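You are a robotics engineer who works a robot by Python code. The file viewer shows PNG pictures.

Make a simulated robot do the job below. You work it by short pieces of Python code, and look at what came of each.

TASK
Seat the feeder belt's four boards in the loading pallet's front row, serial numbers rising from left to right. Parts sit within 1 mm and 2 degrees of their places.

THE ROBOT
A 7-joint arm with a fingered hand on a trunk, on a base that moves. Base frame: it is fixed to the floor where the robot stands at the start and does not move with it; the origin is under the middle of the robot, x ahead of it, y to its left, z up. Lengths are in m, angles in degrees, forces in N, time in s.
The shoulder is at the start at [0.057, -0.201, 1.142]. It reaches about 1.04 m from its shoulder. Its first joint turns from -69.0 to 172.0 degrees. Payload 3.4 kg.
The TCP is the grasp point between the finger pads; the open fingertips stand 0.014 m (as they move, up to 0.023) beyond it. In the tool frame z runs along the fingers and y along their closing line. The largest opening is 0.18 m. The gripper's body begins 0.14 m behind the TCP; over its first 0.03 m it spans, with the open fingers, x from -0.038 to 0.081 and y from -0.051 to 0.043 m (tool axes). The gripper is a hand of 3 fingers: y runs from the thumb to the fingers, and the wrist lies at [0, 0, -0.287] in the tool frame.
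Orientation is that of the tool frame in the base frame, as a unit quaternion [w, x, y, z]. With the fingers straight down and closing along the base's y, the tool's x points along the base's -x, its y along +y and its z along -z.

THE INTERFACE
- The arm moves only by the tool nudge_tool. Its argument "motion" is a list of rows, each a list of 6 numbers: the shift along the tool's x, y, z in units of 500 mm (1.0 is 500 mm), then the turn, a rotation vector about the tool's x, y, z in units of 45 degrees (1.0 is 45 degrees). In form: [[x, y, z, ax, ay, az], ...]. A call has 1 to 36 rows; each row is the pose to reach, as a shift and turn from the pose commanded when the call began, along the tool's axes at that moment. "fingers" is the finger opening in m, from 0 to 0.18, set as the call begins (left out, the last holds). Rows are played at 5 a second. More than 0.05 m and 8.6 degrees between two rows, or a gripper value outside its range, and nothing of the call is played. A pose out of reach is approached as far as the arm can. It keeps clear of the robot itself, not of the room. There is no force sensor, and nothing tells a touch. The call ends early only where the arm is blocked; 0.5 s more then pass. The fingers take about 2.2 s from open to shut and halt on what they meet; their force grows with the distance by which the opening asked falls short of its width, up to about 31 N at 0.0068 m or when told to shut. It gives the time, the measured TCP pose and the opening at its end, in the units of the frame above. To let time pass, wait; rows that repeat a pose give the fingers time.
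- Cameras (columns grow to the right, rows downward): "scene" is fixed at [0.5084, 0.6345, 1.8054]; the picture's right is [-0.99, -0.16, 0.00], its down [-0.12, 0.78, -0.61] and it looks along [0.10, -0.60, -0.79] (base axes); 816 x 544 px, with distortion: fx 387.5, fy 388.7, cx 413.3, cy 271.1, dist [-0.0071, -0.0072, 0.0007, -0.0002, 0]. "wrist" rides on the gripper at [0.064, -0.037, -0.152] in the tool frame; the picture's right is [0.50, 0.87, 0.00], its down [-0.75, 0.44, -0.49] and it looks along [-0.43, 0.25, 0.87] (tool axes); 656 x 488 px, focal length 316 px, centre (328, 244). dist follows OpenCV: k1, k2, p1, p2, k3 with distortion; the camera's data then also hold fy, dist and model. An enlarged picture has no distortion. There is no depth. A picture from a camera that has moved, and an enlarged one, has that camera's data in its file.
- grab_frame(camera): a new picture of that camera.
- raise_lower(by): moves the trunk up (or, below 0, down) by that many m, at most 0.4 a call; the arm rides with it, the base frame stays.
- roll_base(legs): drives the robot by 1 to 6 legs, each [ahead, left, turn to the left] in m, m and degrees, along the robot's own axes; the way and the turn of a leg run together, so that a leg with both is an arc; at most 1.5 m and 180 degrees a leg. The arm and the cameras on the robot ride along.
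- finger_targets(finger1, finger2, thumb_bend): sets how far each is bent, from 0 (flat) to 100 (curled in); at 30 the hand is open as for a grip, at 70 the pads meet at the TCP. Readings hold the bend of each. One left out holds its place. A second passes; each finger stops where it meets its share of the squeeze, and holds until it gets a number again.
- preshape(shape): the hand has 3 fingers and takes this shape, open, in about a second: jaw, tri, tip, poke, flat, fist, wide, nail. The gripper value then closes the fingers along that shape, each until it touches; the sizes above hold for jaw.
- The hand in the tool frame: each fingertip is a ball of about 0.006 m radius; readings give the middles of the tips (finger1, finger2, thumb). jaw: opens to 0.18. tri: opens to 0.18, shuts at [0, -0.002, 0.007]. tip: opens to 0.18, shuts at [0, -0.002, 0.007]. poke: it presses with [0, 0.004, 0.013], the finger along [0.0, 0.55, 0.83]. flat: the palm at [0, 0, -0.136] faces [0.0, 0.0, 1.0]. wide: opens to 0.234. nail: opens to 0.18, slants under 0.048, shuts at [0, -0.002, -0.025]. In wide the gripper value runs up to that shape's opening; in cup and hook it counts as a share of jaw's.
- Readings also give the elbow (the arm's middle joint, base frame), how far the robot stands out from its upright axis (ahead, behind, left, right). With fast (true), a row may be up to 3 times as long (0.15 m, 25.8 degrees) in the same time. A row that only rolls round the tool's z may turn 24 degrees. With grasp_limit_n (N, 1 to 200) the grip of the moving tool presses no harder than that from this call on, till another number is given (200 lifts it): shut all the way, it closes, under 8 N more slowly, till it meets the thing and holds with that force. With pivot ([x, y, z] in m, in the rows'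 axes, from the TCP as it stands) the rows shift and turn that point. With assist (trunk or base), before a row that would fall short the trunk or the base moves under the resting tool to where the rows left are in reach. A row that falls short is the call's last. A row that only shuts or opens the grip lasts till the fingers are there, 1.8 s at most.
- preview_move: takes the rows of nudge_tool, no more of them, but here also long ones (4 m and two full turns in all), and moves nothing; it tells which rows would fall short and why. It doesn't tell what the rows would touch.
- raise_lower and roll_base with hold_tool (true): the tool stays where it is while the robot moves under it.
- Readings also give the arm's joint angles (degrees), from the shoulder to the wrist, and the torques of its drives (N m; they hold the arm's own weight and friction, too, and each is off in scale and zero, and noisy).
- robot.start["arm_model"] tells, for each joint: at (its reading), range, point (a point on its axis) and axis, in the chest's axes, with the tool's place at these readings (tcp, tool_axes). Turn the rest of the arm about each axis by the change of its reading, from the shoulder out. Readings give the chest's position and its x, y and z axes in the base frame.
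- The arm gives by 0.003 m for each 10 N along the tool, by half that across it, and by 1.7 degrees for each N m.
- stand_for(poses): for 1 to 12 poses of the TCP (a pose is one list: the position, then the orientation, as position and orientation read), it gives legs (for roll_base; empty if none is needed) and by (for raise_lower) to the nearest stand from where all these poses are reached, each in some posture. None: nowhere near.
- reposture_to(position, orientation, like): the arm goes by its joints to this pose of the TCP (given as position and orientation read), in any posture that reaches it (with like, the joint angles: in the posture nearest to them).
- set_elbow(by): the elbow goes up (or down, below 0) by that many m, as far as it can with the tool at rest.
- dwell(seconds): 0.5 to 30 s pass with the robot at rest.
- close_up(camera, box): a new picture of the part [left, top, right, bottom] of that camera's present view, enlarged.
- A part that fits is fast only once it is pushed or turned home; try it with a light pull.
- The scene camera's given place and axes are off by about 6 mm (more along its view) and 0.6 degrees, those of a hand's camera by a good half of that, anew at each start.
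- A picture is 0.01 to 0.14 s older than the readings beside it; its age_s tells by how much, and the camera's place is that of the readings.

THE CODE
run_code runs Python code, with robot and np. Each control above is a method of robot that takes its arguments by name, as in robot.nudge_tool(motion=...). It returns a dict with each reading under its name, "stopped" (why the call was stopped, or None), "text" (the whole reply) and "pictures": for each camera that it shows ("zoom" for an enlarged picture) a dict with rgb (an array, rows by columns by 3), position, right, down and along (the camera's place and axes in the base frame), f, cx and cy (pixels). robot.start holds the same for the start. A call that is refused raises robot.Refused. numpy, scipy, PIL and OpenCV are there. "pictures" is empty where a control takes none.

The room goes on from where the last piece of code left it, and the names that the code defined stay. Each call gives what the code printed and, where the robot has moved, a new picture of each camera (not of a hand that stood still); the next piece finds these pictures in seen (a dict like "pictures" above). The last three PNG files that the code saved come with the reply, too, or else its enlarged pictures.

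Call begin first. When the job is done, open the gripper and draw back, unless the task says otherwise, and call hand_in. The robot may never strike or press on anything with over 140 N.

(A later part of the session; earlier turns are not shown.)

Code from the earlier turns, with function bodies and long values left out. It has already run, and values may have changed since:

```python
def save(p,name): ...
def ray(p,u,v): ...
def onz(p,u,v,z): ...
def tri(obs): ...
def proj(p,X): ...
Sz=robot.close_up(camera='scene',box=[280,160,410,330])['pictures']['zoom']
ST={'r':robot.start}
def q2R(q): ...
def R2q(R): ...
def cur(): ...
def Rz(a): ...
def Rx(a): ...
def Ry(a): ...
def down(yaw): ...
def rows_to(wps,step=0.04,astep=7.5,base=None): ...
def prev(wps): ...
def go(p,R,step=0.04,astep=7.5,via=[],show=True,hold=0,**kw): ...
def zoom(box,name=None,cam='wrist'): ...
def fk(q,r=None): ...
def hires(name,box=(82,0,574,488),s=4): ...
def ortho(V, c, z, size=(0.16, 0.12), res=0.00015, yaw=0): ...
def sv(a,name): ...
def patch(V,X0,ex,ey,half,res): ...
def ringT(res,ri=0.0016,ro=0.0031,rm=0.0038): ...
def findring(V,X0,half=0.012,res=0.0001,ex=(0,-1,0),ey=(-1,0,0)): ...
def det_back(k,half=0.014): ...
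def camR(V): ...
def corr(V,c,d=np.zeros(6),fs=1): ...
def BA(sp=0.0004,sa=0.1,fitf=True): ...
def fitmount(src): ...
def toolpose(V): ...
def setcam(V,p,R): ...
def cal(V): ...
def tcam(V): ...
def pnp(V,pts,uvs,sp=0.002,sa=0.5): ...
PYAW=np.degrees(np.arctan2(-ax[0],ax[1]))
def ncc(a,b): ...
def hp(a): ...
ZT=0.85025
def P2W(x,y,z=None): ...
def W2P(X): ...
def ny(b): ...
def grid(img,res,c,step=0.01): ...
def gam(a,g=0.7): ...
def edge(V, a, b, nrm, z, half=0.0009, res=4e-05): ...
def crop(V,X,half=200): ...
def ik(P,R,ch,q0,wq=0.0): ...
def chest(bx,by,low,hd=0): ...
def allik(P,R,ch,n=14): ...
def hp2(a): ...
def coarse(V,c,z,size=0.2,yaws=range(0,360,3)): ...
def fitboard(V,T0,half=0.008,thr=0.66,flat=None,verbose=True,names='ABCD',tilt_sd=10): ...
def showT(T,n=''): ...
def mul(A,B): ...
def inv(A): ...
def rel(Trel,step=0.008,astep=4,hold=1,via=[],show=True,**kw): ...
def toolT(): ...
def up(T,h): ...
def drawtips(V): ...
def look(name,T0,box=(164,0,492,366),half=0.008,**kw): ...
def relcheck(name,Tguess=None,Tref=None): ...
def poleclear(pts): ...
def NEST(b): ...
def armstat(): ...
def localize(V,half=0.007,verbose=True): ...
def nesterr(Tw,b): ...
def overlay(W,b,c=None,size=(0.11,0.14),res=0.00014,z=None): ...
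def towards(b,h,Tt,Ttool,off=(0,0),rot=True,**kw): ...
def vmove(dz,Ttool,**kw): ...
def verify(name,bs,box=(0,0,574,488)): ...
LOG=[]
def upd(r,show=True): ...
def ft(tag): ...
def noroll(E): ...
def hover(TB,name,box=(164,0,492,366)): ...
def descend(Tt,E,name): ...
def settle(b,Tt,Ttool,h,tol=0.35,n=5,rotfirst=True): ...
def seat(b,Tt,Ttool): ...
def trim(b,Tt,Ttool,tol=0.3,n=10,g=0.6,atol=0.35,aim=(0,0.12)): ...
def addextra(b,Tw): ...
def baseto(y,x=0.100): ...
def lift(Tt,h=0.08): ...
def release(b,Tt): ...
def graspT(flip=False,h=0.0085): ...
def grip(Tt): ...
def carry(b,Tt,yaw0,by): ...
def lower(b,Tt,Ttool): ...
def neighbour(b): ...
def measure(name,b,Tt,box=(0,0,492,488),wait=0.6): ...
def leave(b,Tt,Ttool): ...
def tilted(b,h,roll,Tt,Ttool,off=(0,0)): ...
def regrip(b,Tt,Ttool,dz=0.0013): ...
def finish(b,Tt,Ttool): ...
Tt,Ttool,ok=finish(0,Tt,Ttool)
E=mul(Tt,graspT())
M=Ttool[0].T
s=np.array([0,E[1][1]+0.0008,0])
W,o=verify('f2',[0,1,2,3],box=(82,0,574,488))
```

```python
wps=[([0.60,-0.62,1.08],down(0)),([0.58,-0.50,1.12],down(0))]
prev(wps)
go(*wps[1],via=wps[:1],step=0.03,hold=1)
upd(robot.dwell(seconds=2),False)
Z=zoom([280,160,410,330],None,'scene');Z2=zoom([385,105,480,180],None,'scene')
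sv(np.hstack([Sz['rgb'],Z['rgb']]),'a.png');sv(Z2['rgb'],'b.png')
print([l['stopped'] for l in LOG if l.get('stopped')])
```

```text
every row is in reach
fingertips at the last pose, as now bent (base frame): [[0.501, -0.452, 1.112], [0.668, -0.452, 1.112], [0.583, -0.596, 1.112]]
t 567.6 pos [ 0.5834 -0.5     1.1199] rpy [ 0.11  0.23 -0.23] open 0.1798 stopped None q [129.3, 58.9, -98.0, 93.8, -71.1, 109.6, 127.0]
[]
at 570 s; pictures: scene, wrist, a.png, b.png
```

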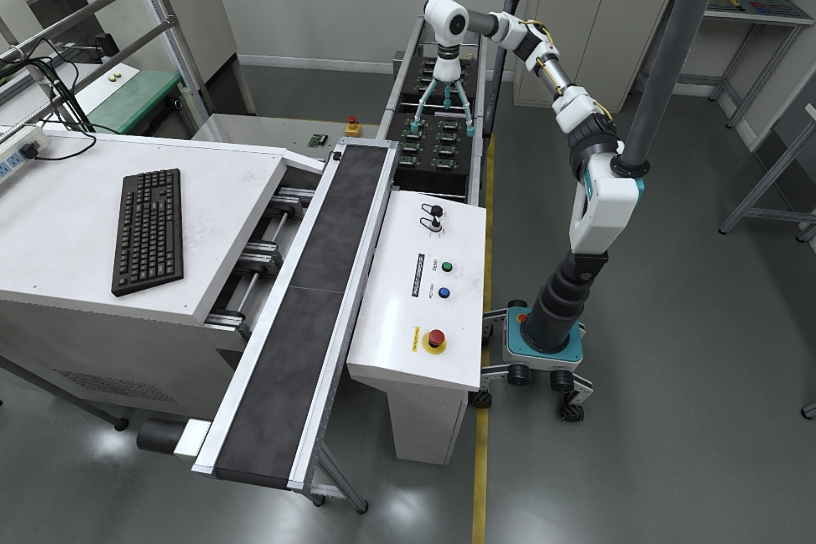

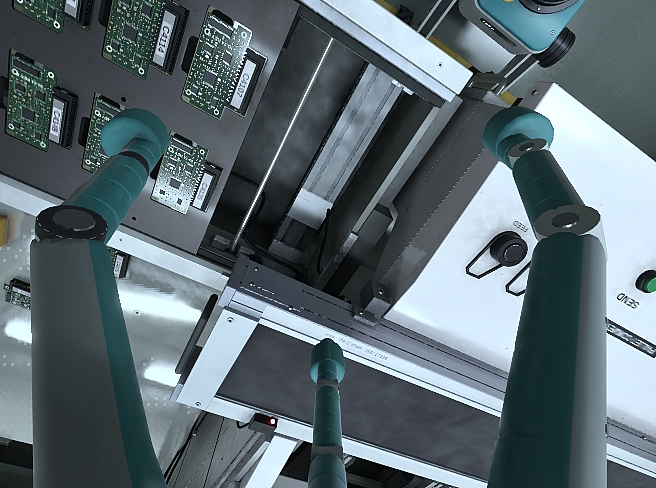

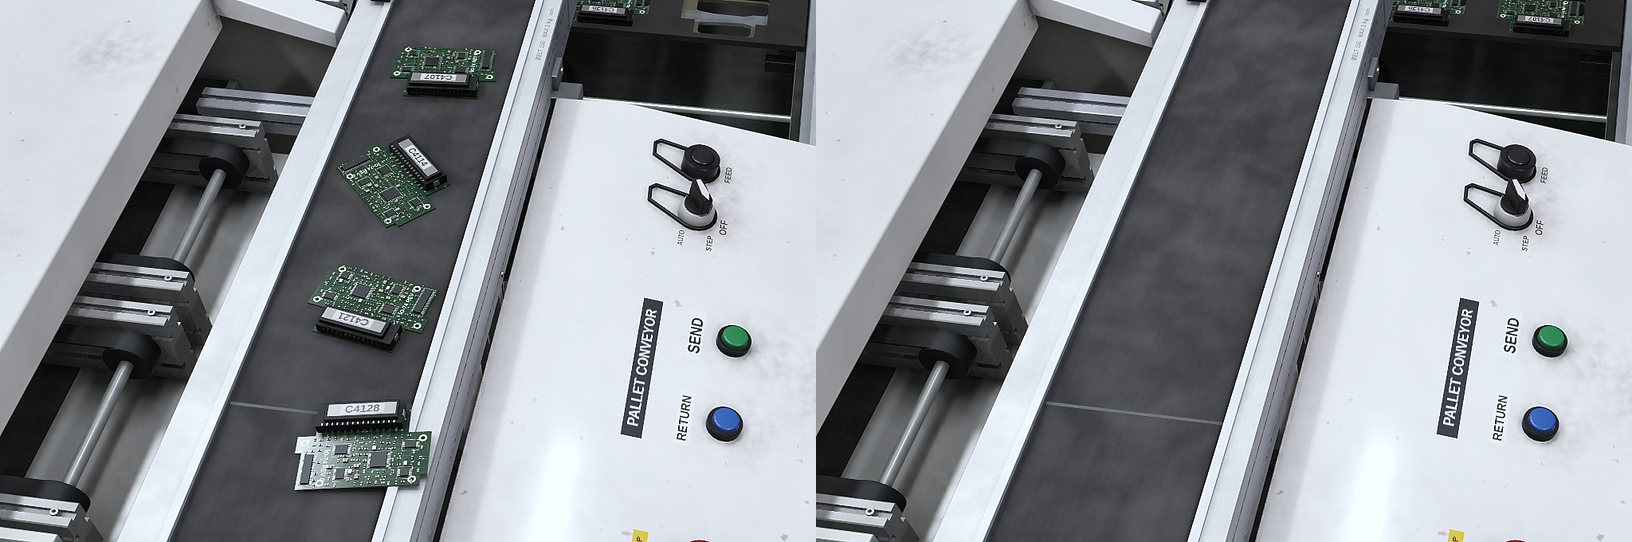

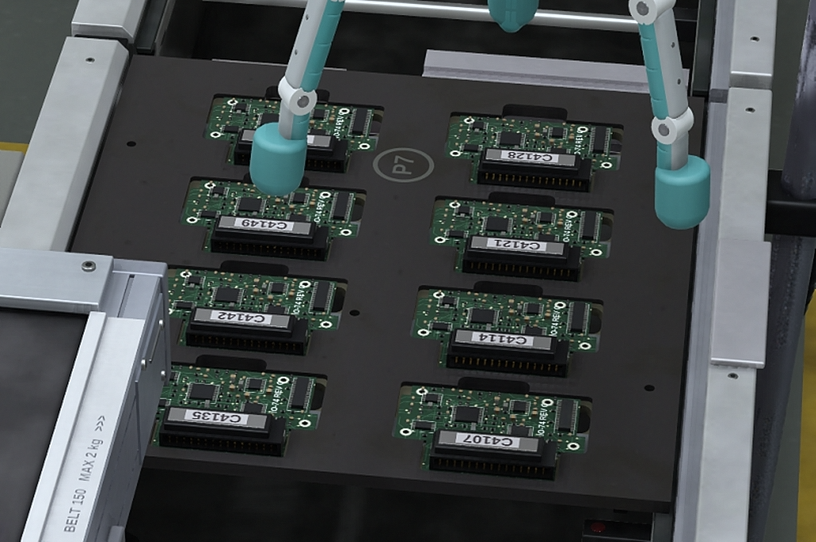

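Request:
hand_in()

```text
Handed in.
```

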